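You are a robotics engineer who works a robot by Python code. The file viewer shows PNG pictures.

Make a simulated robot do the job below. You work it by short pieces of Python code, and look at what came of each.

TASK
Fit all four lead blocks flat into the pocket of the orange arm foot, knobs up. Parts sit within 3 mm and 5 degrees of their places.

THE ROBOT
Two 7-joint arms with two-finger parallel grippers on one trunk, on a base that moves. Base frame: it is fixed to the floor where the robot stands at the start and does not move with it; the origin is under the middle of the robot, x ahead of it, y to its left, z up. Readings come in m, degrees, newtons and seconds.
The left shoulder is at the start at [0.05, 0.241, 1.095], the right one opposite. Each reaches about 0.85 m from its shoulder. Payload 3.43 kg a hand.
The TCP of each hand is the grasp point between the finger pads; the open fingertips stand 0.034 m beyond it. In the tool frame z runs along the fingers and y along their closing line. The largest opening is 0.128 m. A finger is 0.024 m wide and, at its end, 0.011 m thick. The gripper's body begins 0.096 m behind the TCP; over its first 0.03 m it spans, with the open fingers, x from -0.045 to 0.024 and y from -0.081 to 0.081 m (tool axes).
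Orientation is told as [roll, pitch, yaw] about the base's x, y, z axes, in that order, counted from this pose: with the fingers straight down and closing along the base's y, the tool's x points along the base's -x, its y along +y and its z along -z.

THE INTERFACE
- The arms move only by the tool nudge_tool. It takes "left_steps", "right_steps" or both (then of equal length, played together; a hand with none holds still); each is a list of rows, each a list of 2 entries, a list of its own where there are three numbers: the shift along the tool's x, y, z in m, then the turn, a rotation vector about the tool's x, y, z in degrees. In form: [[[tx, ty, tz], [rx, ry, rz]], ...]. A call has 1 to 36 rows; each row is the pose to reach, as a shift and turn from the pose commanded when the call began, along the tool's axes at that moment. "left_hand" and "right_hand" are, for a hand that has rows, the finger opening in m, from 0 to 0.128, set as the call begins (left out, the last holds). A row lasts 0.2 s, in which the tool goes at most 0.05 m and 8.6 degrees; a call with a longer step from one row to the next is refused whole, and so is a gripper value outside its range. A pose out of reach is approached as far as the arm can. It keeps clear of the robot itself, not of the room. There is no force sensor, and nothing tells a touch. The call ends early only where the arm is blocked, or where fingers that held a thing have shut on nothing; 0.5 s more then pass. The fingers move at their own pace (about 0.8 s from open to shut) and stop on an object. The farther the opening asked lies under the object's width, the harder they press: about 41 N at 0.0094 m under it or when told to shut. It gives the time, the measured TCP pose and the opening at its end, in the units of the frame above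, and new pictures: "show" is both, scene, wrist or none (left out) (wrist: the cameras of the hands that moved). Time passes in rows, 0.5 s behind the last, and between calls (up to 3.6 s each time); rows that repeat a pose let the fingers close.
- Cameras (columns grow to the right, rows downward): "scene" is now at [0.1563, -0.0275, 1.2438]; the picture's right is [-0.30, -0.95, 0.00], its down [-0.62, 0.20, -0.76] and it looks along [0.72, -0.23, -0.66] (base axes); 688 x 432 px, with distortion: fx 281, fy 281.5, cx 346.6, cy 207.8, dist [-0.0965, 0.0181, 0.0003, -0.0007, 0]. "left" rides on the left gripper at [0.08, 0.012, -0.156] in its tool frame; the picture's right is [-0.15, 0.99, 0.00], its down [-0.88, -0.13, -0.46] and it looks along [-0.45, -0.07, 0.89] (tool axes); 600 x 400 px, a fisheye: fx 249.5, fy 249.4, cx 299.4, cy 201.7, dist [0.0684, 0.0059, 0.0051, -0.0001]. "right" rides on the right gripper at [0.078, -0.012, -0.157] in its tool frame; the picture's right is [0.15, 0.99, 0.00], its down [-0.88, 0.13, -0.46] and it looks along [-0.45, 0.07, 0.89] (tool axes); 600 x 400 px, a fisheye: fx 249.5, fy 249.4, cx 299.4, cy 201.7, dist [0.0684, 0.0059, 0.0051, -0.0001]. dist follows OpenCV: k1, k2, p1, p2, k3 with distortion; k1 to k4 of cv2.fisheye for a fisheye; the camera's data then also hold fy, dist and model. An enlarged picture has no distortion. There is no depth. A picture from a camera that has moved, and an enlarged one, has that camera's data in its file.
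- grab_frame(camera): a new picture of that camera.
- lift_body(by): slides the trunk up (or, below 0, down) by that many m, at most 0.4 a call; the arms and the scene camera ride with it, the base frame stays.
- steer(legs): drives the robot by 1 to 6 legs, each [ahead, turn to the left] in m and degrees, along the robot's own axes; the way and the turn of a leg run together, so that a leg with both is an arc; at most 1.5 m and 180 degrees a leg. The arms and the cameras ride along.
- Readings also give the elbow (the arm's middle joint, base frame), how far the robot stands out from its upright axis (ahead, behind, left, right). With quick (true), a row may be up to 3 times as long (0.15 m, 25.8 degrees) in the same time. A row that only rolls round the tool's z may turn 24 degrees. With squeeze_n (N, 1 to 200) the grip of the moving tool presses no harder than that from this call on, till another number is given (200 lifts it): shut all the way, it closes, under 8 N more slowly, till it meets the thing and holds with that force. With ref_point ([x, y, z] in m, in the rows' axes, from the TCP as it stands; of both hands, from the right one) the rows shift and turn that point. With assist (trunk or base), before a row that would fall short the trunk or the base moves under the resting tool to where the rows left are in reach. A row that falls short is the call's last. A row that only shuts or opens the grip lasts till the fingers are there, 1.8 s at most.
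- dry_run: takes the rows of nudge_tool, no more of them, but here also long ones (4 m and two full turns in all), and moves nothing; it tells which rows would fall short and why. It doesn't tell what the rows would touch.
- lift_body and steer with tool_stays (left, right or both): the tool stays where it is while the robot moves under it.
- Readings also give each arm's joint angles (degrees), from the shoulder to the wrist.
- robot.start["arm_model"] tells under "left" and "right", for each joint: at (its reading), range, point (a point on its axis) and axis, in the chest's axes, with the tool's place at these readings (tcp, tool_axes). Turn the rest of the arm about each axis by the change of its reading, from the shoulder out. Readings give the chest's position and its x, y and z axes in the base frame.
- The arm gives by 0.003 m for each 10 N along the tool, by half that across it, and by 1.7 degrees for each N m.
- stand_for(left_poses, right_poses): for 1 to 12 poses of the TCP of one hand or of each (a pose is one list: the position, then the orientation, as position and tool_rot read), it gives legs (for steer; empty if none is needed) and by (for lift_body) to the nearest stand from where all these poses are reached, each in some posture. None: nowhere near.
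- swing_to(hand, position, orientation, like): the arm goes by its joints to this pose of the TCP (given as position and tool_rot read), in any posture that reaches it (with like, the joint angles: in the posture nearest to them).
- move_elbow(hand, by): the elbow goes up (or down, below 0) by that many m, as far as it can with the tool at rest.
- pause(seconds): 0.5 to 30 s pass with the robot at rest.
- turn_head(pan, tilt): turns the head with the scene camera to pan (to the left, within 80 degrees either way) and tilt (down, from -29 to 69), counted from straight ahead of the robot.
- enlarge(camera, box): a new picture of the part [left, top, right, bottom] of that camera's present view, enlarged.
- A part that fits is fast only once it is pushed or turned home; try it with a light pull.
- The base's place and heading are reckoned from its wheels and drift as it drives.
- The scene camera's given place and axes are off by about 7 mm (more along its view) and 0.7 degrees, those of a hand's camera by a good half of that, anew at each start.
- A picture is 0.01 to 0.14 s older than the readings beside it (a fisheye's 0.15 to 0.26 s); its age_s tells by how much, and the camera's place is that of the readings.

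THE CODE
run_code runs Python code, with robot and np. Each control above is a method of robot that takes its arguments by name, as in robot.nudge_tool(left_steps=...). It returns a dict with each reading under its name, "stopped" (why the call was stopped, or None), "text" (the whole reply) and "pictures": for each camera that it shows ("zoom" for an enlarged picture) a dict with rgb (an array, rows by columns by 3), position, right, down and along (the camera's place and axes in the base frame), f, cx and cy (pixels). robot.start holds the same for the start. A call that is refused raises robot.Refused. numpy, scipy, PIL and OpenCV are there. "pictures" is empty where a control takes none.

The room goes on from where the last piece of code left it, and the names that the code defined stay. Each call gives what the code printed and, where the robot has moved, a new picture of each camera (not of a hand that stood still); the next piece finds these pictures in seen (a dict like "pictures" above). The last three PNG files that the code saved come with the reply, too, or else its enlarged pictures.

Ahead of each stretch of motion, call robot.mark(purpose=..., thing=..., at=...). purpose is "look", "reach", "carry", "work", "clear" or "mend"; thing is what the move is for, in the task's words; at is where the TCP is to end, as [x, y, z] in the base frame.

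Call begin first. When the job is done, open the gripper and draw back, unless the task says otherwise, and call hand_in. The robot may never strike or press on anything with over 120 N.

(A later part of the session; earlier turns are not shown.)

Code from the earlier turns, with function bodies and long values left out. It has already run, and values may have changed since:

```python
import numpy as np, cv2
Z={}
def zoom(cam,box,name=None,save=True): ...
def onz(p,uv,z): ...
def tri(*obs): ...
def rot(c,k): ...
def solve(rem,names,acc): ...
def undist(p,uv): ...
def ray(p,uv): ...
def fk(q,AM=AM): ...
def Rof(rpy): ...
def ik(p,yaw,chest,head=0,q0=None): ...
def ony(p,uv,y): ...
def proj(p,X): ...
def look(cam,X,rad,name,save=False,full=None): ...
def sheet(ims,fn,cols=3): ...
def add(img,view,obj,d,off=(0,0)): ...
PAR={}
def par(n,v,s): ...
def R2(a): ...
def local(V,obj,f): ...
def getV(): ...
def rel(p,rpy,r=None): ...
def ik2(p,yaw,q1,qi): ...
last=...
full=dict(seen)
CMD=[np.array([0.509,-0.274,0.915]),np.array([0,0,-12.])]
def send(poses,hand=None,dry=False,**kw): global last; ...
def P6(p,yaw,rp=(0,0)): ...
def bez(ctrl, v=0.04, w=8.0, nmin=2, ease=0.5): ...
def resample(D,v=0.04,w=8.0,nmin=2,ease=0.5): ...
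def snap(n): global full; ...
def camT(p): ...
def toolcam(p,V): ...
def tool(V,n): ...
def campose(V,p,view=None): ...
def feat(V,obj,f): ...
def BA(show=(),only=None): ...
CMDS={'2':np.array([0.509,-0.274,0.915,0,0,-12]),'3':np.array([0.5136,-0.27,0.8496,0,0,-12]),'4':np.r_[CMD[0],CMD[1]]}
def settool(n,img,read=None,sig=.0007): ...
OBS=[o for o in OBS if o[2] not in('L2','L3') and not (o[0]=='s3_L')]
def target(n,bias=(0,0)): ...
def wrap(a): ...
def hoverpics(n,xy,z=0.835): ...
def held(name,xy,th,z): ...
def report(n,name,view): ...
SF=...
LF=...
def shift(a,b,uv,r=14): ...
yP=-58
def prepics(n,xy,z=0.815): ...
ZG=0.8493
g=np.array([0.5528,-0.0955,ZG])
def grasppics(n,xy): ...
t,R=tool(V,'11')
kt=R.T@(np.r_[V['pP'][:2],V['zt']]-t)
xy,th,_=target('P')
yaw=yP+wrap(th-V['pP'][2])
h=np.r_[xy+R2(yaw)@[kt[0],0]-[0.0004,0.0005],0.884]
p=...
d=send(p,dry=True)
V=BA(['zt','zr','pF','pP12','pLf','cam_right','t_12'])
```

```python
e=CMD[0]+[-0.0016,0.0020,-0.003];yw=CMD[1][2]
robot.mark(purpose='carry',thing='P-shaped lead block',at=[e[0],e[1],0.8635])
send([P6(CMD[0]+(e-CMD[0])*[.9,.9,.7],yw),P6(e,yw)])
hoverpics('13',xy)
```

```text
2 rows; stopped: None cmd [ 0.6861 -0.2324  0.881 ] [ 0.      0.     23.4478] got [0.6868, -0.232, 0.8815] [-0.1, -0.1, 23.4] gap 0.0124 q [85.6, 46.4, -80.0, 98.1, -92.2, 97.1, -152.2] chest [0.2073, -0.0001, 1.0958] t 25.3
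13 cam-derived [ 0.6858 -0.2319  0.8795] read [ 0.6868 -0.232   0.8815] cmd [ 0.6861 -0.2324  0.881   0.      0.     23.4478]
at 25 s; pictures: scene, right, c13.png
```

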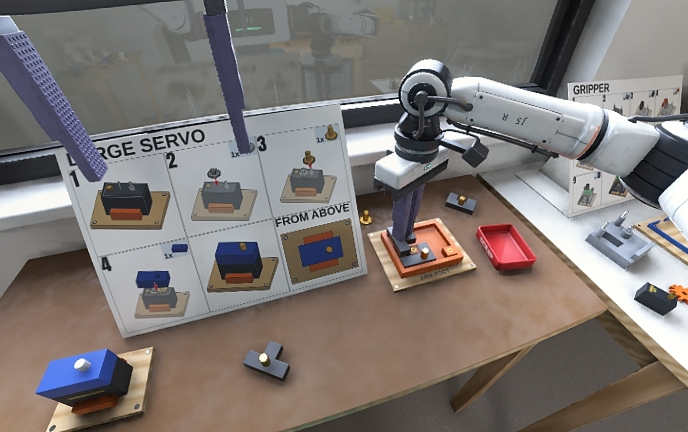

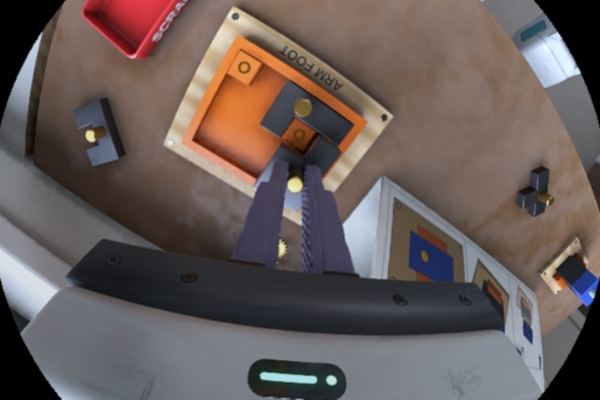

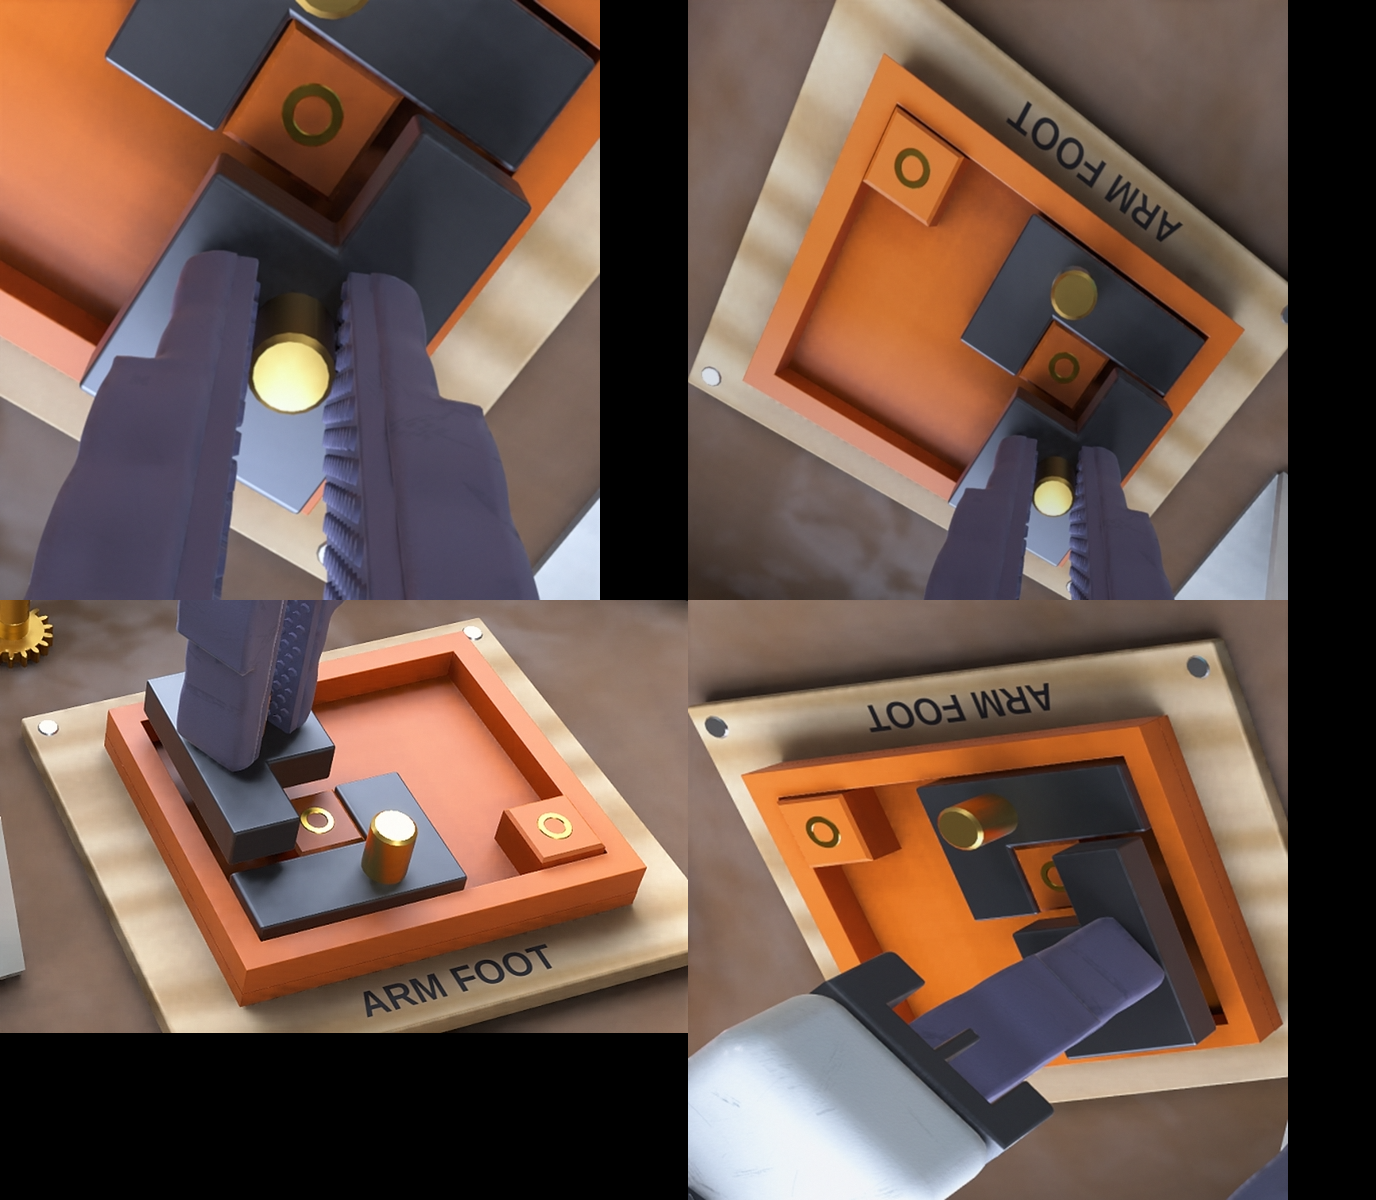

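```python
held('P13',xy,th,0.844)
add('r13_a','r13','P13',{'10':(216,172),'01':(425,132),'02':(531,207),'32':(298,513),'30':(79,385),'k':(290,376)})
add('r13_a','r13','F',{'R11':(312,114)})
add('r13_F','r13','F',{'O00':(1244,329),'O50':(886,54),'O54':(743,379),'I54':(775,373),'I50':(899,104),'I00':(1207,337),'S54':(711,376),'R40':(912,168)},(688,0))
add('r13_F','r13','Lf',{'30':(1033,213),'32':(961,340),'22':(1015,376),'21':(1054,317),'k':(1073,296)},(688,0))
add('s13_F','s13','F',{'O00':(247,970),'O50':(646,868),'O04':(108,711),'I00':(262,940),'I04':(141,722),'I50':(606,852),'O54':(465,632),'I54':(453,650),'S04':(48,727),'S54':(473,632),'R40':(555,826),'R11':(318,820)},(0,600))
add('s13_F','s13','P13',{'32':(146,682),'02':(234,835),'01':(299,819),'11':(268,762),'10':(334,746)},(0,600))
add('l13_F','l13','F',{k:v for k,v in LF.items() if k not in('R11','O54','I54','S54')}|{'R40':(823,832)},(688,600))
add('l13_F','l13','P13',{'32':(1195,1044),'30':(1068,1057),'02':(1116,847),'01':(1053,854),'10':(1013,933)},(688,600))
V=BA(['pF','pP13','t_13'])
report('P','P13','13');report('L','Lf','13')
```

```text
pF [  0.6702  -0.2685 -91.8691] +- [0.0005 0.0003 0.0585]
pP13 [ 0.6869 -0.2327 -1.8274  0.8441 -0.3841 -0.1016] +- [0.0005 0.0003 0.1252 0.0006 0.3081 0.2315]
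t_13 [ 0.0011  0.     -0.0003 -0.1185 -0.018   0.159 ] +- [0.0003 0.0004 0.0003 0.1033 0.1048 0.0694]
rms 0.8358732094822893
('r12_a', 'r12', 'P12', '11') [-1.6121  3.464 ]
target [ 0.687 -0.234] -1.8690663036912696 z [0.8272] err [-0.0001  0.0013] 0.04163771439769448 height [0.0169] tilt [-0.3841 -0.1016]
tool [ 0.6873 -0.2322  0.8804] [-0.1994 -0.0347 23.6196] knob in tool [ 0.0006 -0.0002  0.0363]
target [ 0.6375 -0.2565] -91.86906630369127 z [0.8272] err [0.0008 0.0005] 0.17038817959746666 height [-0.0003] tilt [ 0.1873 -0.0523]
tool [ 0.6873 -0.2322  0.8804] [-0.1994 -0.0347 23.6196] knob in tool [ 0.0545 -0.002   0.0535]
at 25 s; pictures: none, as the robot has not moved
```

```python
e=np.r_[CMD[0][:2]+[0.0,-0.0012],0.8631]
robot.mark(purpose='carry',thing='P-shaped lead block',at=e.tolist())
send([P6([e[0],e[1],z],yw) for z in (0.8795,0.8765,0.8725,0.868,0.8645,0.8631)])
hoverpics('14',xy,0.827)
```

```text
6 rows; stopped: None cmd [ 0.6861 -0.2336  0.8631] [ 0.      0.     23.4478] got [0.6872, -0.2335, 0.8633] [-0.1, -0.1, 23.4] gap 0.0124 q [83.7, 46.9, -80.8, 98.4, -93.7, 95.1, -152.4] chest [0.2071, -0.0, 1.0959] t 26.9
14 cam-derived [ 0.6863 -0.2342  0.8617] read [ 0.6872 -0.2335  0.8633] cmd [ 0.6861 -0.2336  0.8631  0.      0.     23.4478]
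at 27 s; pictures: scene, right, c14.png
```

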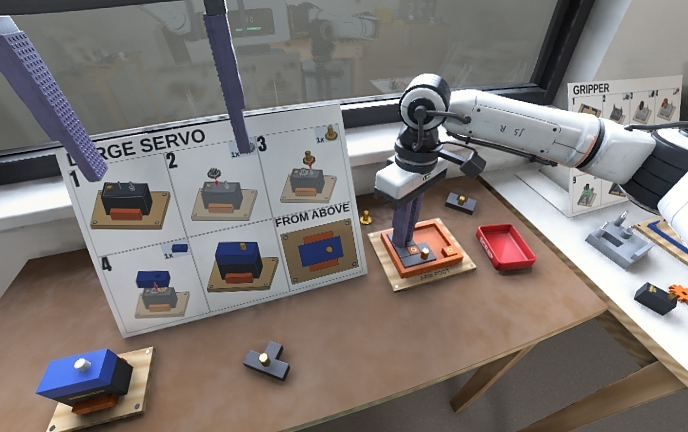

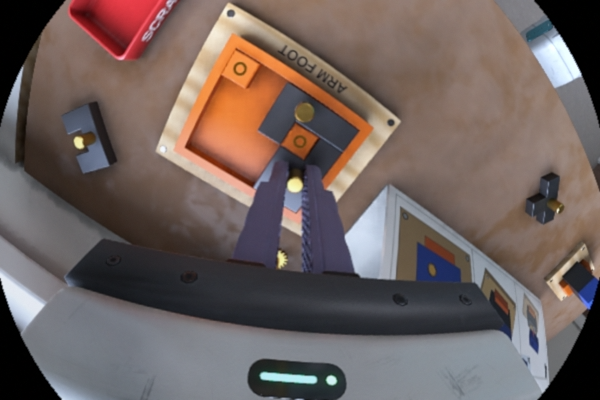

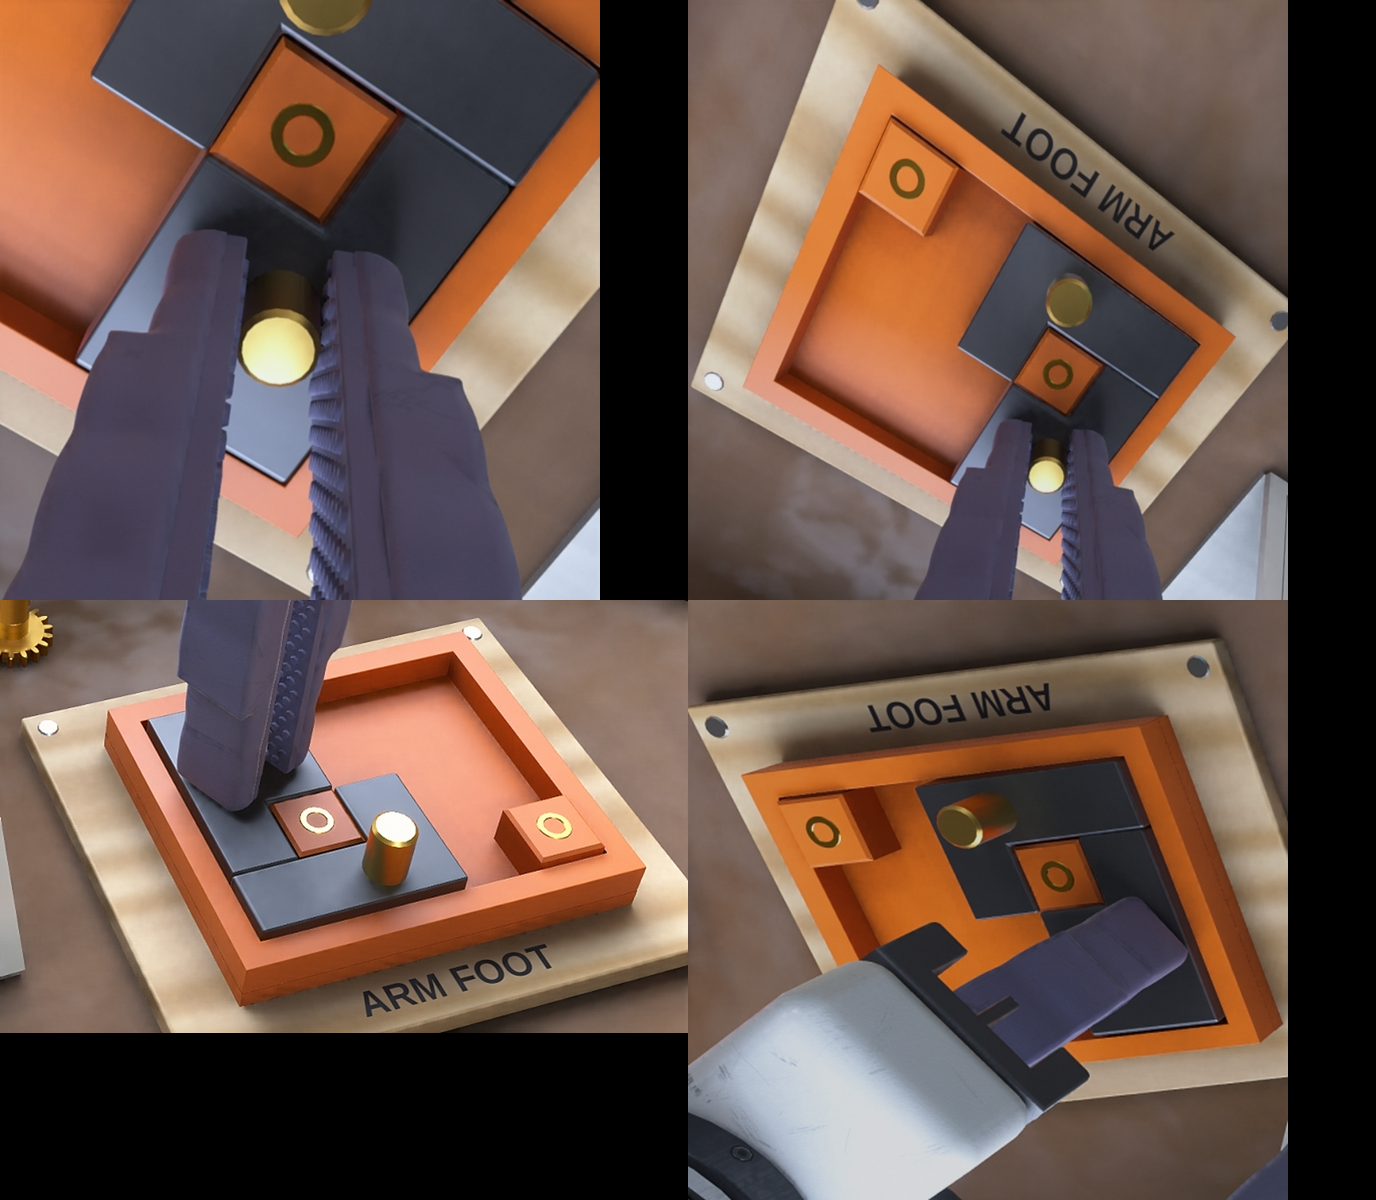

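```python
y0=CMD[1][2];yT=24
g=np.r_[V['pT'][:2]+R2(yT)@[0.0005,0]-[0.0005,0],0.882]
p=bez([P6(CMD[0]+[0,0,.04],y0),P6(CMD[0]+[0,0,.06],y0),P6([0.52,-0.25,0.915],yT),P6([0.52,-0.12,0.905],yT),P6(g+[0,0,.02],yT),P6(g,yT)],v=0.045,ease=0.25)
d=send(p,dry=True);print(p,d)
assert 'every row' in d
robot.mark(purpose='clear',thing='P-shaped lead block',at=CMD[0].tolist())
send([np.r_[CMD[0],CMD[1]]],hand=0.034)
assert last['right_finger_gap']>0.018
robot.mark(purpose='reach',thing='T-shaped lead block',at=[g[0],g[1],0.85])
send(p)
prepics('15',g[:2])
```

```text
[[ 0.686  -0.2336  0.8713  0.      0.     23.4483]
 [ 0.681  -0.2336  0.8887  0.      0.     23.465 ]
 [ 0.6575 -0.2306  0.9037  0.      0.     23.5436]
 [ 0.6218 -0.2172  0.9102  0.      0.     23.6643]
 [ 0.5894 -0.1925  0.9112  0.      0.     23.7766]
 [ 0.5657 -0.1594  0.9098  0.      0.     23.8632]
 [ 0.5507 -0.1215  0.9072  0.      0.     23.9234]
 [ 0.5428 -0.0816  0.9042  0.      0.     23.962 ]
 [ 0.5403 -0.0409  0.9006  0.      0.     23.9848]
 [ 0.5414 -0.0034  0.8964  0.      0.     23.9958]
 [ 0.544   0.0238  0.8919  0.      0.     23.9993]
 [ 0.5462  0.0402  0.8869  0.      0.     24.    ]
 [ 0.5469  0.0449  0.882   0.      0.     24.    ]] every row is in reach
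1 rows; stopped: None cmd [ 0.6861 -0.2336  0.8631] [ 0.      0.     23.4478] got [0.6874, -0.2335, 0.8634] [-0.1, -0.2, 23.4] gap 0.0344 q [83.7, 46.9, -80.8, 98.3, -93.7, 95.1, -152.4] chest [0.2071, -0.0, 1.0959] t 27.6
13 rows; stopped: None cmd [0.5469 0.0449 0.882 ] [ 0.  0. 24.] got [0.5469, 0.046, 0.8823] [-0.1, 0.0, 23.8] gap 0.0344 q [88.0, 5.7, -84.0, 103.6, -90.5, 96.3, -106.0] chest [0.2071, -0.0, 1.0967] t 30.5
15 cam-derived [0.5464 0.0462 0.8818] read [0.5469 0.046  0.8823] cmd [ 0.5469  0.0449  0.882   0.      0.     24.    ]
at 31 s; pictures: scene, right, c15.png
```

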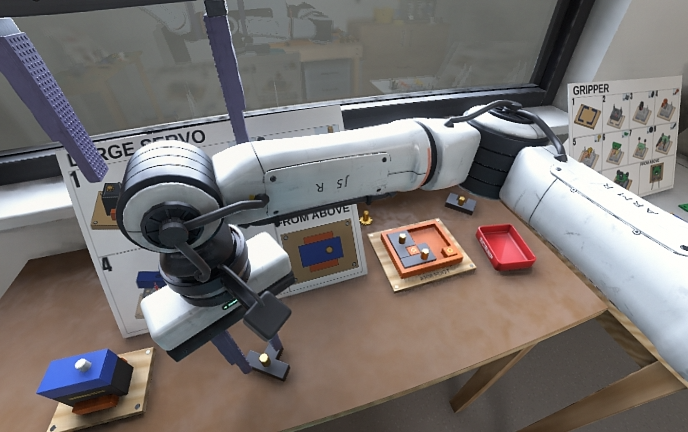

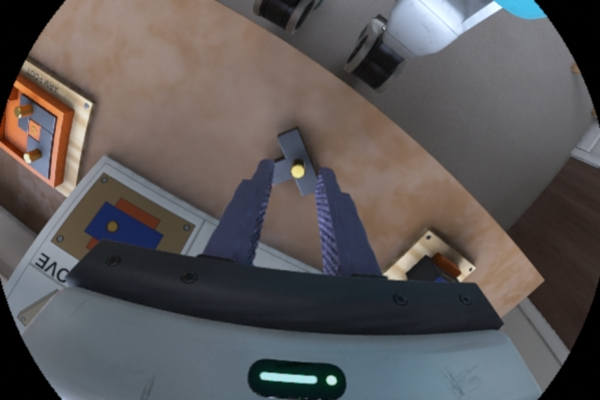

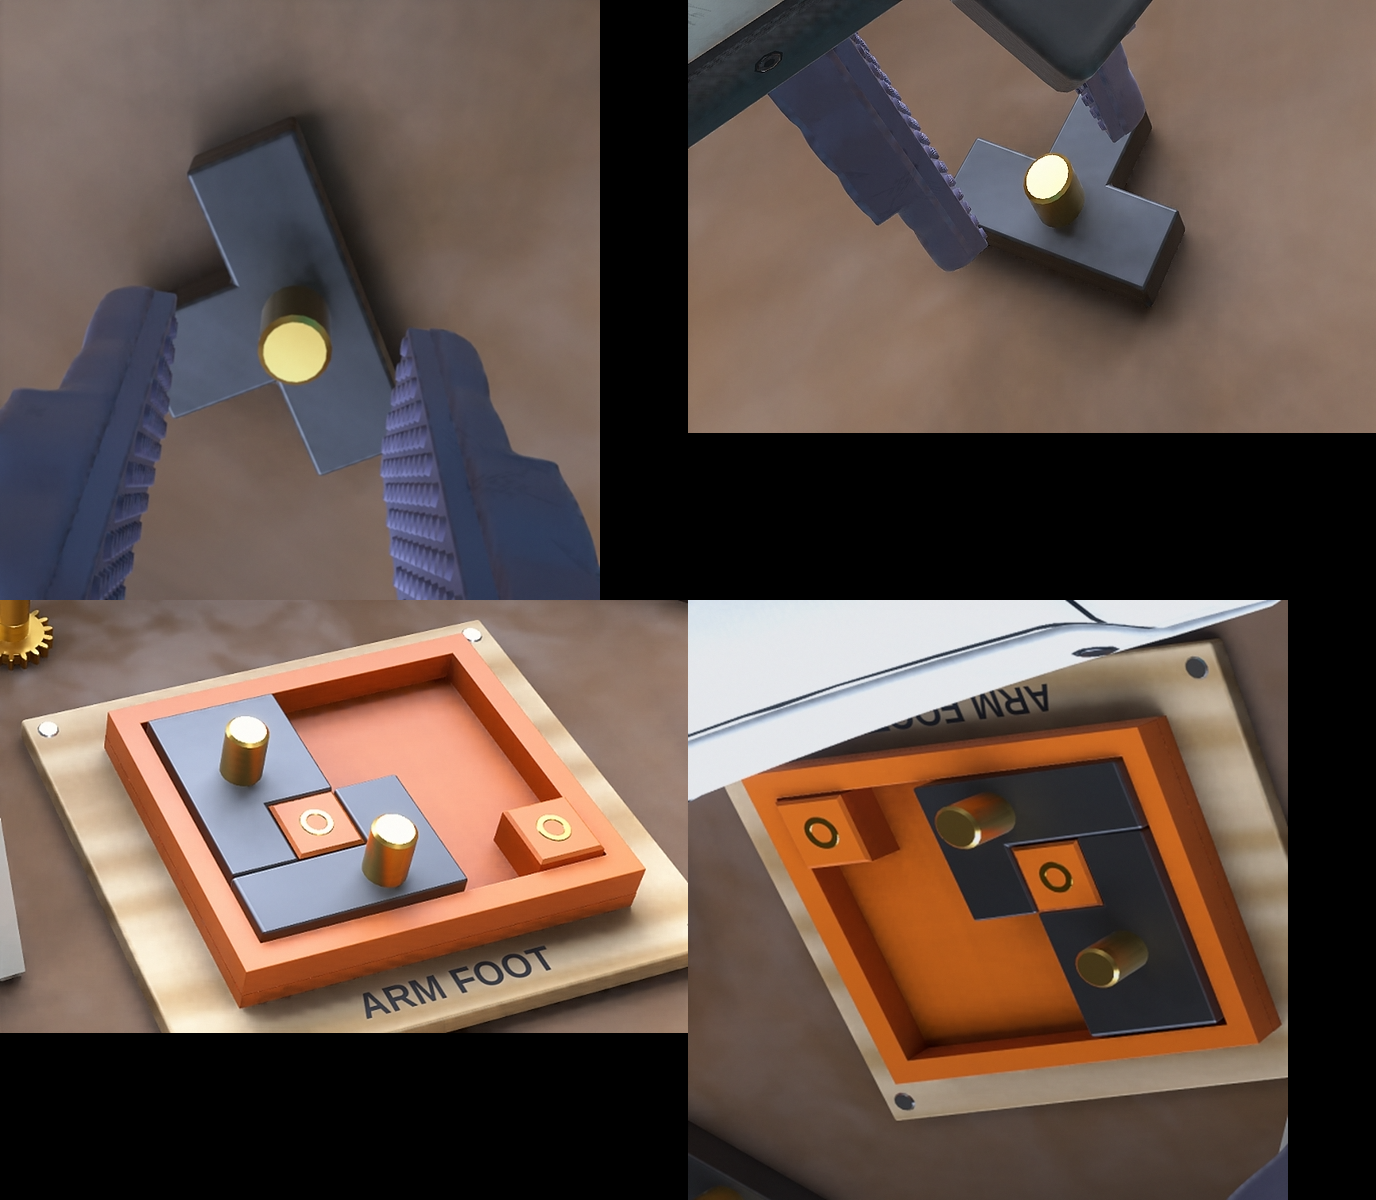

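```python
PAR['t_15'][2][:3]=0.0012
add('r15_a','r15','T',{'30':(291,133),'31':(189,177),'21':(236,286),'12':(174,418),'11':(277,381),'01':(321,474),'k':(294,351)})
add('s15_a','s15','T',{'01':(977,139),'30':(1143,288),'31':(1177,211),'21':(1106,186),'k':(1048,176)},(688,0))
V=BA(['zt','pT','t_15'])
t,R=tool(V,'15');print(t,CMD,R.T@(np.r_[V['pT'][:2],V['zt']]-t))
assert np.linalg.norm(V['pT'][:2]-CMD[0][:2])<0.004
g=np.r_[V['pT'][:2]+R2(yT)@[0.0005,0]-0.6*(t-CMD[0])[:2],ZG]
robot.mark(purpose='reach',thing='T-shaped lead block',at=g.tolist())
send(bez([P6(g+[0,0,.02],yT),P6(g,yT)],v=0.015))
grasppics('16',g[:2])
```

```text
zt [0.8123] +- [0.0006]
pT [   0.5467    0.0451 -125.7529] +- [0.0005 0.0005 0.0803]
t_15 [-0.0012 -0.003   0.0044 -0.0311 -0.0129 -0.0797] +- [0.0004 0.0005 0.0006 0.1165 0.1163 0.1001]
rms 0.8370587378279096
('r12_a', 'r12', 'P12', '11') [-1.5979  3.479 ]
[0.5456 0.0424 0.8864] [array([0.5469, 0.0449, 0.882 ]), array([ 0.,  0., 24.])] [-0.0021  0.0021  0.0741]
4 rows; stopped: None cmd [0.5479 0.0468 0.8493] [ 0.  0. 24.] got [0.5479, 0.0476, 0.851] [0.0, -0.1, 23.8] gap 0.0344 q [85.1, 5.8, -87.2, 103.3, -94.3, 93.3, -106.6] chest [0.2071, -0.0, 1.0967] t 31.8
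16 cam-derived [0.548  0.0489 0.8498] read [0.5479 0.0476 0.851 ] cmd [ 0.5479  0.0468  0.8493  0.      0.     24.    ]
at 32 s; pictures: scene, right, c16.png
```

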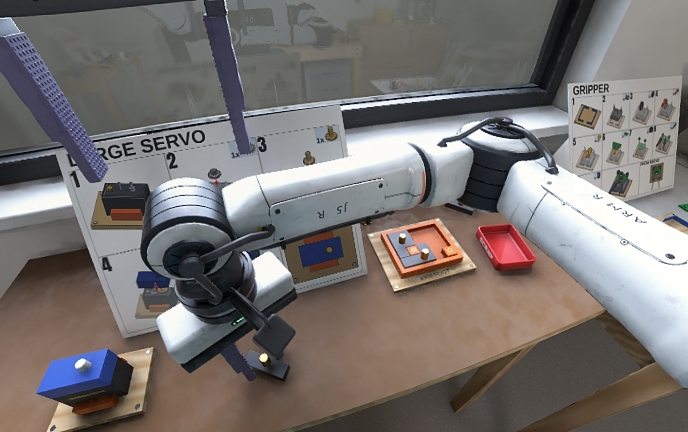

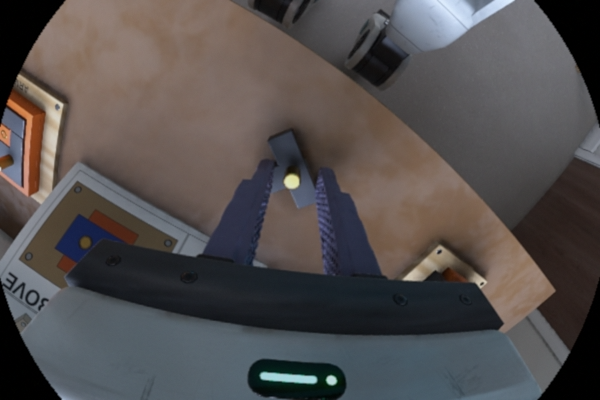

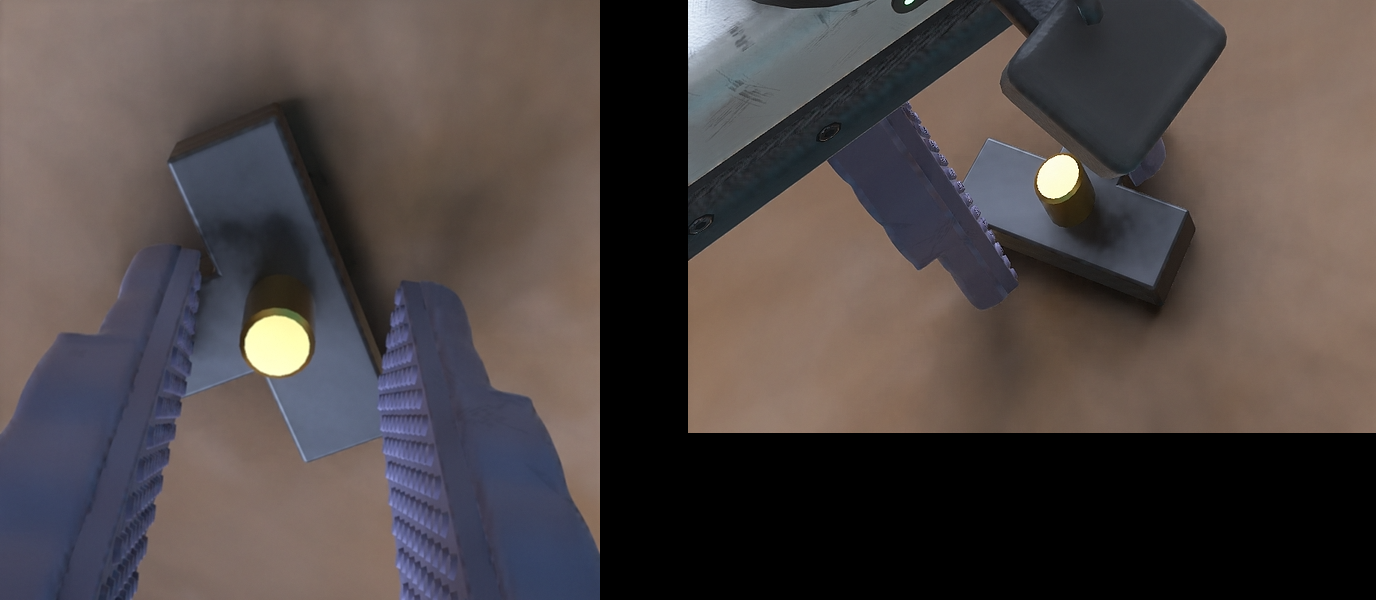

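```python
PAR['t_15'][2][:3]=0.005;PAR['t_10'][2][:3]=0.003;PAR['t_3'][2][:3]=0.004
add('r16_a','r16','T',{'30':(275,116),'31':(168,163),'21':(220,277),'01':(306,462),'k':(277,345)})
V=BA(['t_16'],only=['t_16']);t,R=tool(V,'16');kt=R.T@(np.r_[V['pT'][:2],V['zt']]-t);print(t,kt)
e=CMD[0]+R@np.array([kt[0]-0.0005,kt[1],0.0005])
robot.mark(purpose='reach',thing='T-shaped lead block',at=e.tolist())
send([P6(e,yT)],hand=0.0)
grasppics('17',g[:2])
```

```text
t_16 [ 0.0003  0.001   0.0002  0.0297 -0.0105 -0.0363] +- [0.0002 0.0001 0.0005 0.1161 0.1166 0.1017]
rms 0.83948456027618
('r12_a', 'r12', 'P12', '11') [-1.5979  3.479 ]
[0.5482 0.0485 0.8501] [ 0.0028 -0.0025  0.0378]
1 rows; stopped: None cmd [0.5469 0.0436 0.8488] [ 0.  0. 24.] got [0.5468, 0.0441, 0.8502] [0.0, -0.1, 23.8] gap 0.0125 q [85.1, 6.4, -87.2, 104.2, -94.3, 93.4, -106.3] chest [0.207, -0.0, 1.0967] t 32.5
17 cam-derived [0.5454 0.0439 0.8497] read [0.5468 0.0441 0.8502] cmd [ 0.5469  0.0436  0.8488  0.      0.     24.    ]
at 33 s; pictures: scene, right, c17.png
```

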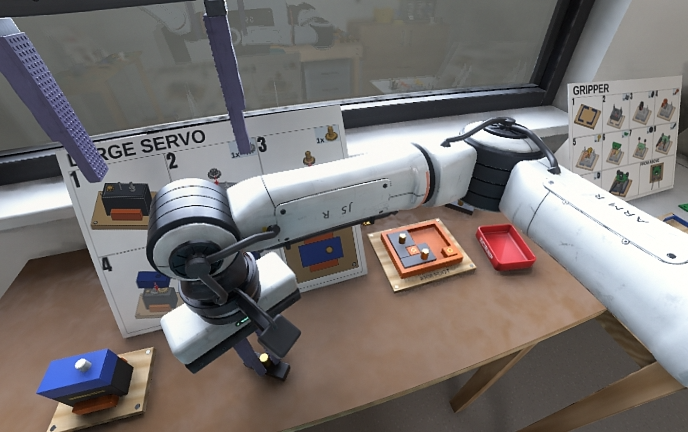

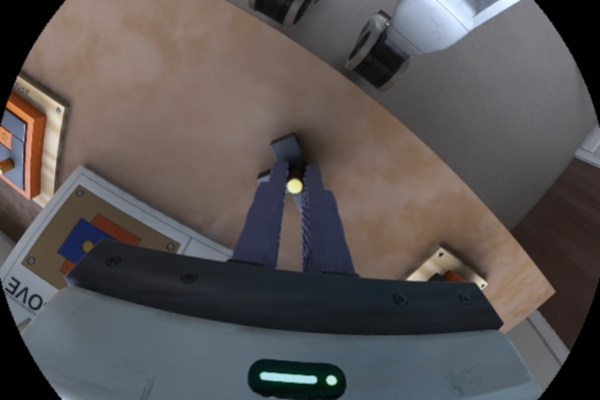

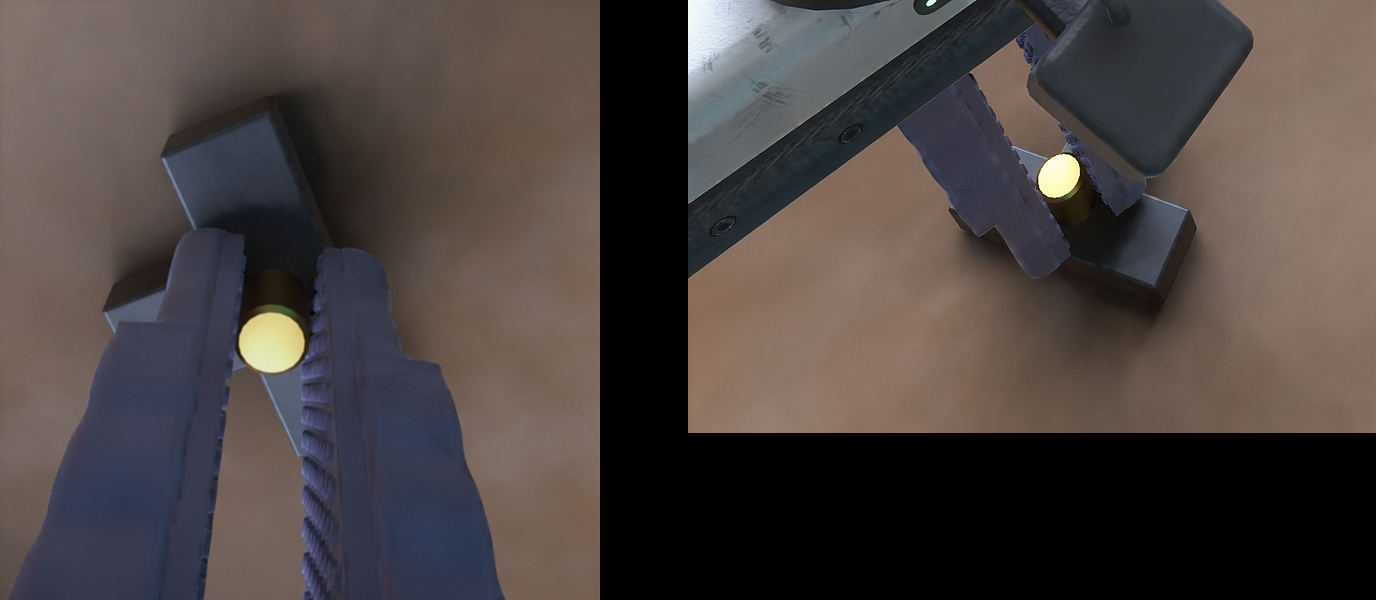

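```python
xy,th,_=target('T');yaw=yT-0.2+wrap(th-V['pT'][2])
h=np.r_[xy+R2(yaw)@[0.0003,0]-[0.0008,0.0002],0.883]
robot.mark(purpose='carry',thing='T-shaped lead block',at=[h[0],h[1],0.864])
p=bez([P6(CMD[0]+[0,0,.035],yT),P6([0.53,-0.06,0.89],18),P6([0.51,-0.30,0.92],-10),P6(h+[0,0,.05],yaw),P6(h+[0,0,.04],yaw),P6(h+[0,0,.002],yaw)],v=0.042,ease=0.3)
p=np.vstack([p,P6(h+[0,0,.0004],yaw),P6(h,yaw)])
d=send(p,dry=True);print(p,d)
assert 'every row' in d
send(p)
hoverpics('18',xy)
```

```text
[[  0.5463   0.0401   0.8578   0.       0.      23.7692]
 [  0.5441   0.0213   0.8693   0.       0.      22.2831]
 [  0.5417  -0.012    0.8791   0.       0.      19.1652]
 [  0.5413  -0.0525   0.8874   0.       0.      14.7695]
 [  0.5436  -0.0932   0.8944   0.       0.       9.7609]
 [  0.5492  -0.1337   0.9008   0.       0.       4.1561]
 [  0.5587  -0.1735   0.9068   0.       0.      -2.0727]
 [  0.573   -0.2119   0.9124   0.       0.      -8.974 ]
 [  0.5936  -0.2474   0.9171   0.       0.     -16.5789]
 [  0.6208  -0.2761   0.9188   0.       0.     -24.4613]
 [  0.6484  -0.2909   0.9118   0.       0.     -30.6914]
 [  0.6573  -0.2926   0.8937   0.       0.     -32.3048]
 [  0.6574  -0.2926   0.885    0.       0.     -32.3345]
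 [  0.6574  -0.2926   0.8834   0.       0.     -32.3345]
 [  0.6574  -0.2926   0.883    0.       0.     -32.3345]] every row is in reach
15 rows; stopped: None cmd [ 0.6574 -0.2926  0.883 ] [  0.       0.     -32.3345] got [0.6573, -0.2935, 0.8835] [0.0, -0.1, -32.3] gap 0.0125 q [85.4, 58.3, -79.7, 104.7, -90.8, 96.8, -101.5] chest [0.2073, -0.0001, 1.0965] t 35.8
18 cam-derived [ 0.6581 -0.2928  0.8839] read [ 0.6573 -0.2935  0.8835] cmd [  0.6574  -0.2926   0.883    0.       0.     -32.3345]
at 36 s; pictures: scene, right, c18.png
```

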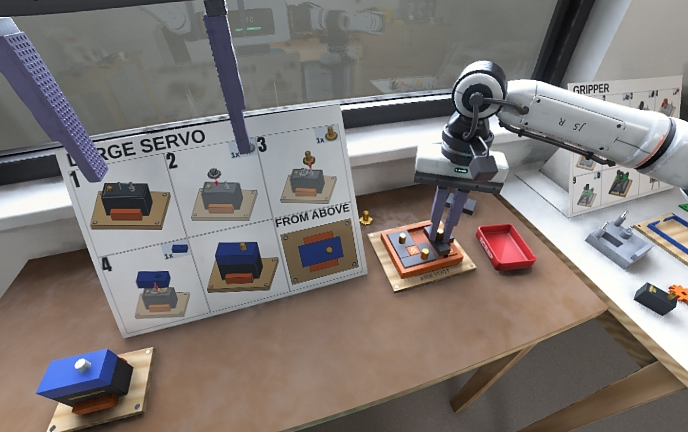

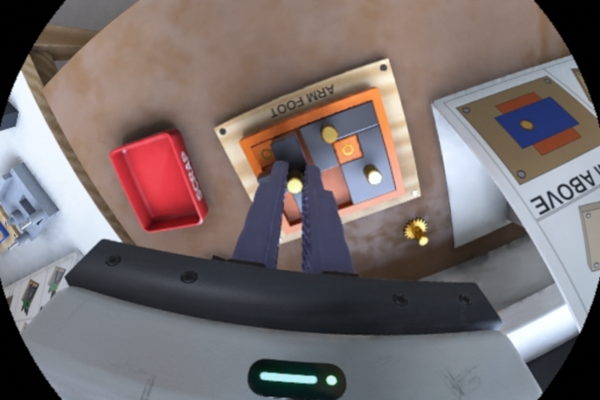

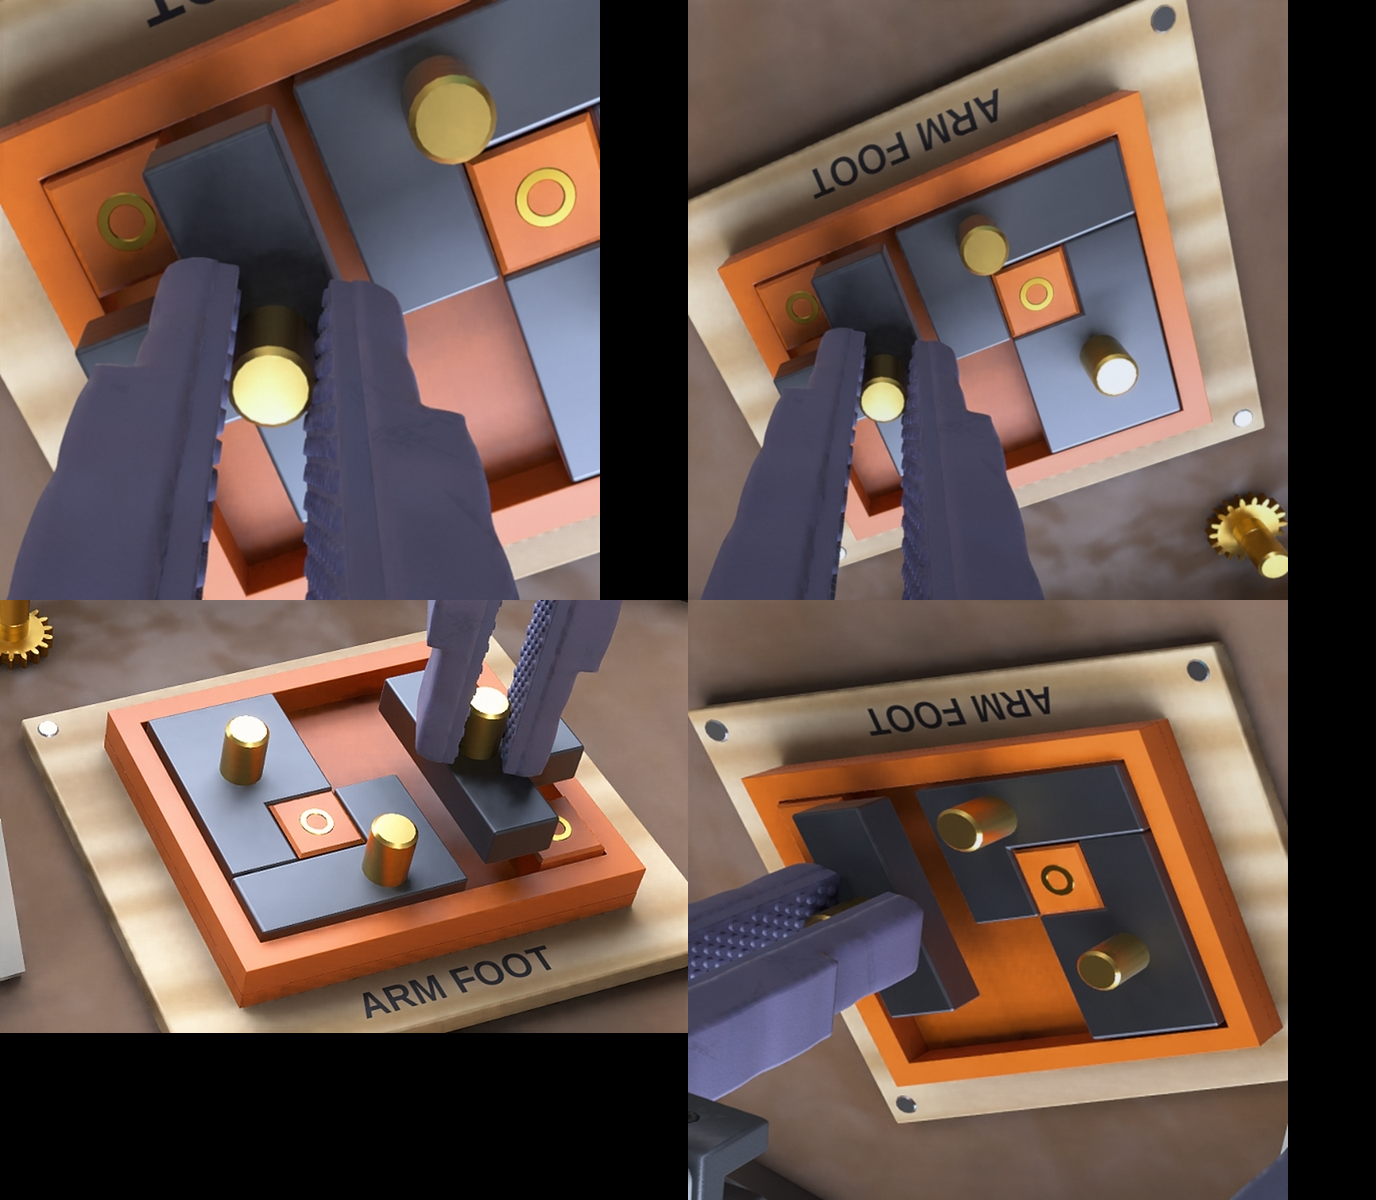

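```python
OBS=[o for o in OBS if o[:4]!=('r12_a','r12','P12','11')]
held('T18',xy,th,0.846);held('Pf',*target('P')[:2],0.827);held('Lg',*target('L')[:2],0.827)
add('r18_a','r18','T18',{'30':(268,120),'31':(143,174),'22':(75,353),'k':(270,390)})
add('r18_a','r18','F',{'R11':(545,197),'I50':(40,180),'I54':(248,594)})
add('r18_F','r18','F',{'O00':(1139,92),'O50':(718,269),'O04':(1213,420),'I04':(1182,410),'I54':(869,516),'S04':(1243,418),'S00':(1163,18),'R11':(1036,294)},(688,0))
add('r18_F','r18','Lg',{'30':(897,231),'22':(1010,338),'01':(1135,212),'00':(1118,139),'k':(985,250)},(688,0))
add('r18_F','r18','Pf',{'30':(1052,453),'32':(1180,410),'10':(1014,340),'k':(1117,375)},(688,0))
add('s18_F','s18','F',{k:v for k,v in SF.items() if k!='R40'}|{'R11':(317,822)},(0,600))
add('s18_F','s18','T18',{'00':(385,680),'30':(494,833),'31':(558,817),'22':(584,745)},(0,600))
add('s18_F','s18','Pf',{'32':(147,720),'30':(269,695),'10':(331,788),'11':(265,803),'02':(231,874),'k':(246,729)},(0,600))
add('s18_F','s18','Lg',{'01':(231,878),'00':(262,931),'30':(467,879),'32':(397,775),'22':(335,789),'k':(394,830)},(0,600))
add('l18_F','l18','F',{'O50':(742,778),'O54':(898,1086),'O04':(1259,1046),'I54':(909,1062),'I04':(1228,1025),'S00':(1197,670),'S50':(716,730),'S54':(906,1104),'R11':(1057,880)},(688,600))
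add('l18_F','l18','T18',{'00':(954,1011),'01':(892,1017),'31':(793,814),'30':(855,806)},(688,600))
V=BA(['pF','pT18','t_18','cam_right'])
report('T','T18','18');report('L','Lg','18');report('P','Pf','18')
```

```text
pF [  0.6703  -0.2684 -91.8331] +- [0.0005 0.0002 0.0526]
pT18 [  0.6583  -0.2942 178.063    0.8466   0.0304   0.3028] +- [0.0005 0.0003 0.1905 0.0006 0.3665 0.2966]
t_18 [ 0.0003 -0.0009  0.0001 -0.0127 -0.0249 -0.07  ] +- [0.0003 0.0003 0.0003 0.0989 0.097  0.0635]
cam_right [ 0.0045  0.0019  0.0084 -0.0572 -0.2353 -0.2366] +- [0.0002 0.0005 0.0005 0.0633 0.0542 0.036 ]
rms 0.8247884483278048
('r10_a', 'r10', 'P', '01') [-2.9029  0.8892]
target [ 0.6584 -0.2923] 178.16694004778333 z [0.8273] err [-0.0001 -0.0019] -0.10392816994786358 height [0.0194] tilt [0.0304 0.3028]
tool [ 0.6579 -0.2938  0.8835] [  0.007   -0.0944 -32.3582] knob in tool [-0.0005 -0.0001  0.0369]
target [ 0.6376 -0.2564] -91.83305995221669 z [0.8273] err [0.     0.0006] -0.11359226961940294 height [-0.0001] tilt [-0.2804  0.0179]
tool [ 0.6579 -0.2938  0.8835] [  0.007   -0.0944 -32.3582] knob in tool [0.0375 0.0213 0.0563]
target [ 0.6871 -0.2338] -1.8330599522166864 z [0.8273] err [-0.0006 -0.0002] -0.1976272930955929 height [-0.0006] tilt [0.0381 0.1984]
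tool [ 0.6579 -0.2938  0.8835] [  0.007   -0.0944 -32.3582] knob in tool [0.008  0.0658 0.0569]
at 36 s; pictures: none, as the robot has not moved
```

```python
e=np.r_[CMD[0][:2]+[0.0001,0.0015],0.8628];yw=CMD[1][2]+0.1
robot.mark(purpose='carry',thing='T-shaped lead block',at=e.tolist())
send([P6([e[0],e[1],z],yw) for z in (0.8815,0.8785,0.8745,0.870,0.866,0.8636,0.8628)])
hoverpics('19',xy,0.827)
```

```text
7 rows; stopped: None cmd [ 0.6575 -0.2911  0.8628] [  0.       0.     -32.2345] got [0.6584, -0.2904, 0.8633] [0.0, -0.1, -32.3] gap 0.0125 q [83.3, 58.0, -80.6, 104.9, -92.6, 94.5, -101.2] chest [0.2072, -0.0001, 1.0965] t 37.3
19 cam-derived [ 0.6586 -0.2892  0.8637] read [ 0.6584 -0.2904  0.8633] cmd [  0.6575  -0.2911   0.8628   0.       0.     -32.2345]
at 37 s; pictures: scene, right, c19.png
```

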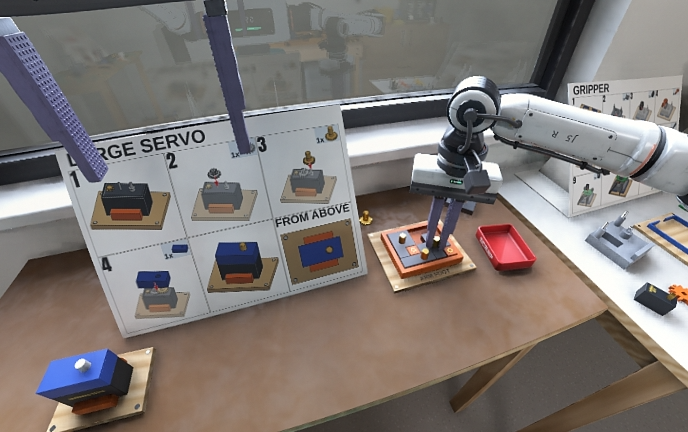

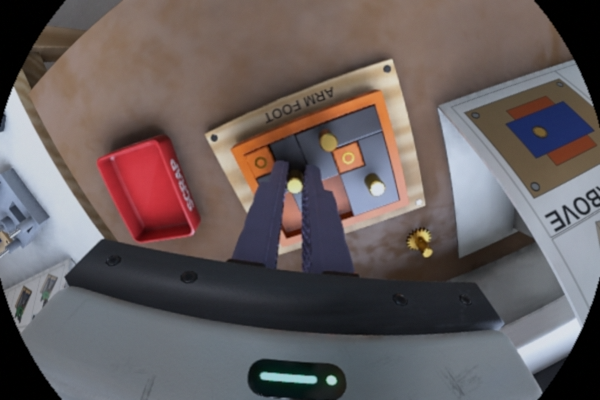

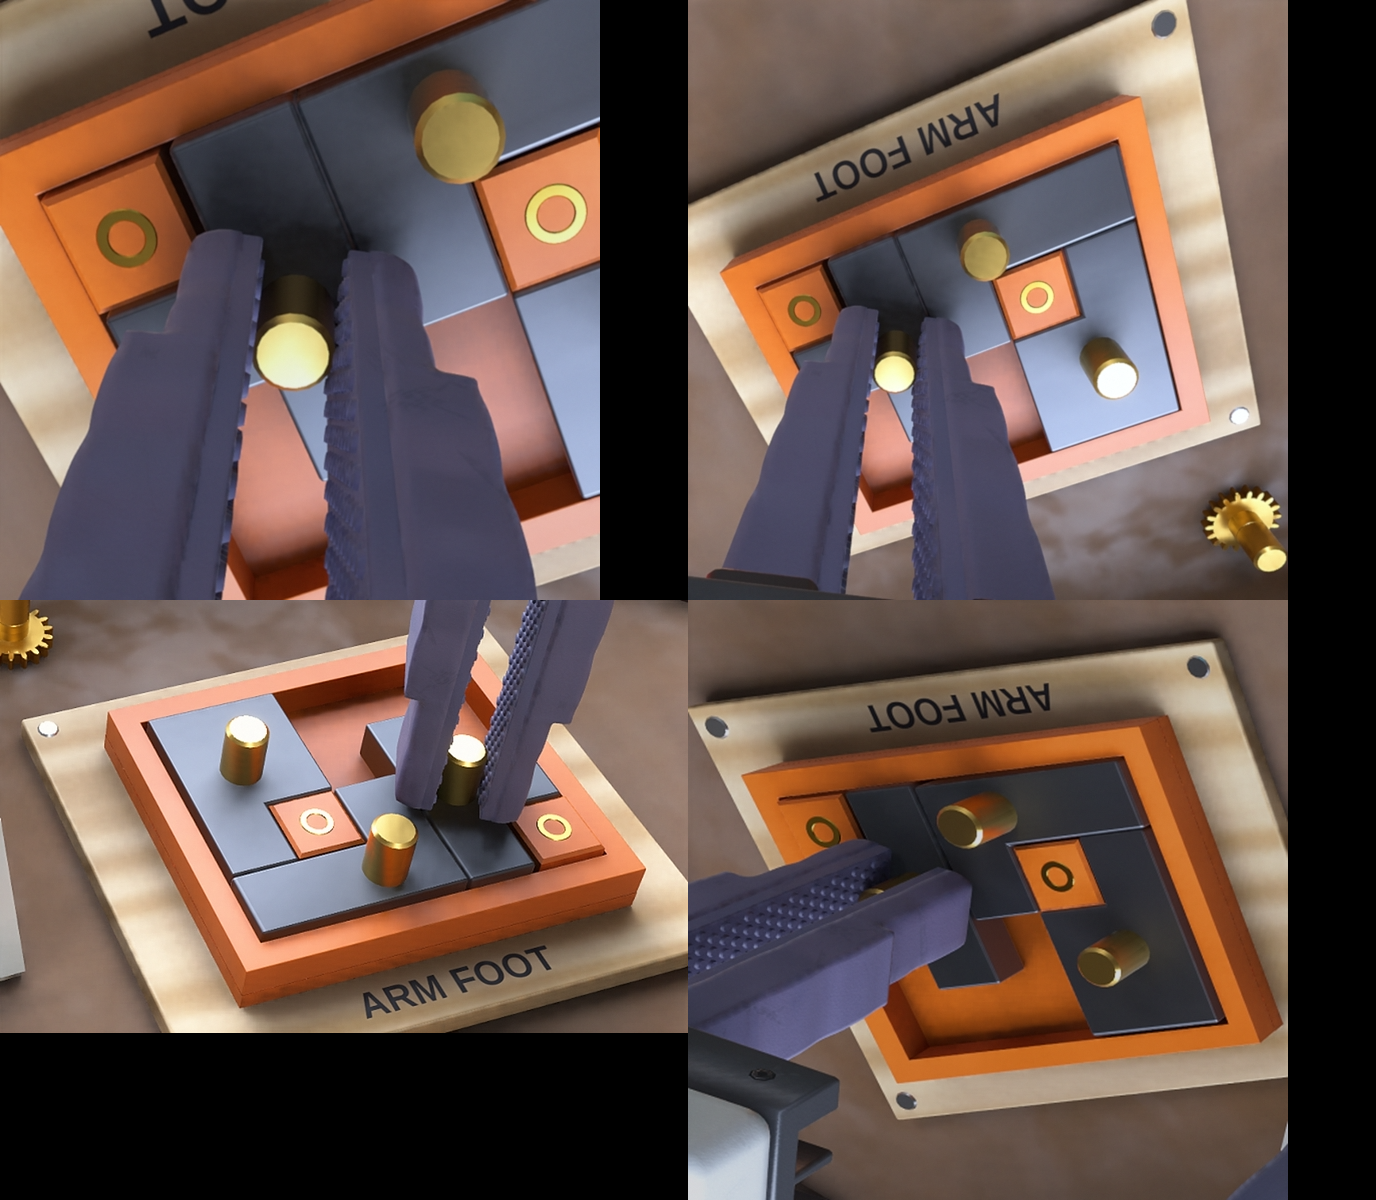

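```python
held('T19',xy,th,0.827)
add('r19_a','r19','T19',{'30':(290,101),'31':(172,151),'22':(107,319),'k':(293,354)})
add('r19_a','r19','F',{'R11':(556,214),'R40':(127,238),'I50':(39,194)})
add('r19_F','r19','F',{'O00':(1141,97),'O50':(721,272),'O04':(1212,420),'I04':(1181,410),'I54':(872,512),'S04':(1239,415),'S00':(1163,23)},(688,0))
add('s19_F','s19','F',SF|{'R11':(317,822)},(0,600))
add('s19_F','s19','T19',{'00':(364,724),'30':(471,877),'31':(534,862),'22':(558,791)},(0,600))
add('l19_F','l19','F',LF,(688,600))
add('l19_F','l19','T19',{'00':(999,982),'01':(938,988),'31':(846,791)},(688,600))
V=BA(['pT19','t_19'])
report('T','T19','19')
```

```text
pT19 [  0.6582  -0.2912 178.0907   0.8275   0.1273   0.3189] +- [0.0005 0.0003 0.2086 0.0007 0.4087 0.3194]
t_19 [-0.0005 -0.0003  0.0017  0.0256  0.0304  0.0101] +- [0.0003 0.0003 0.0003 0.1055 0.1033 0.066 ]
rms 0.8254420620544469
('r10_a', 'r10', 'P', '01') [-2.9256  0.8922]
target [ 0.6586 -0.2923] 178.17649970949242 z [0.8271] err [-0.0004  0.0011] -0.08576073968367837 height [0.0005] tilt [0.1273 0.3189]
tool [ 0.6575 -0.2907  0.8649] [ -0.0004  -0.0032 -32.2378] knob in tool [-0.0008 -0.      0.0373]
at 37 s; pictures: none, as the robot has not moved
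```

```python
zoom('scene',[320,90,470,210],'s19_sill')['cam']='scene';Z['s_sign']['cam']='scene'
```

```text
at 37 s; pictures: s19_sill.png
```

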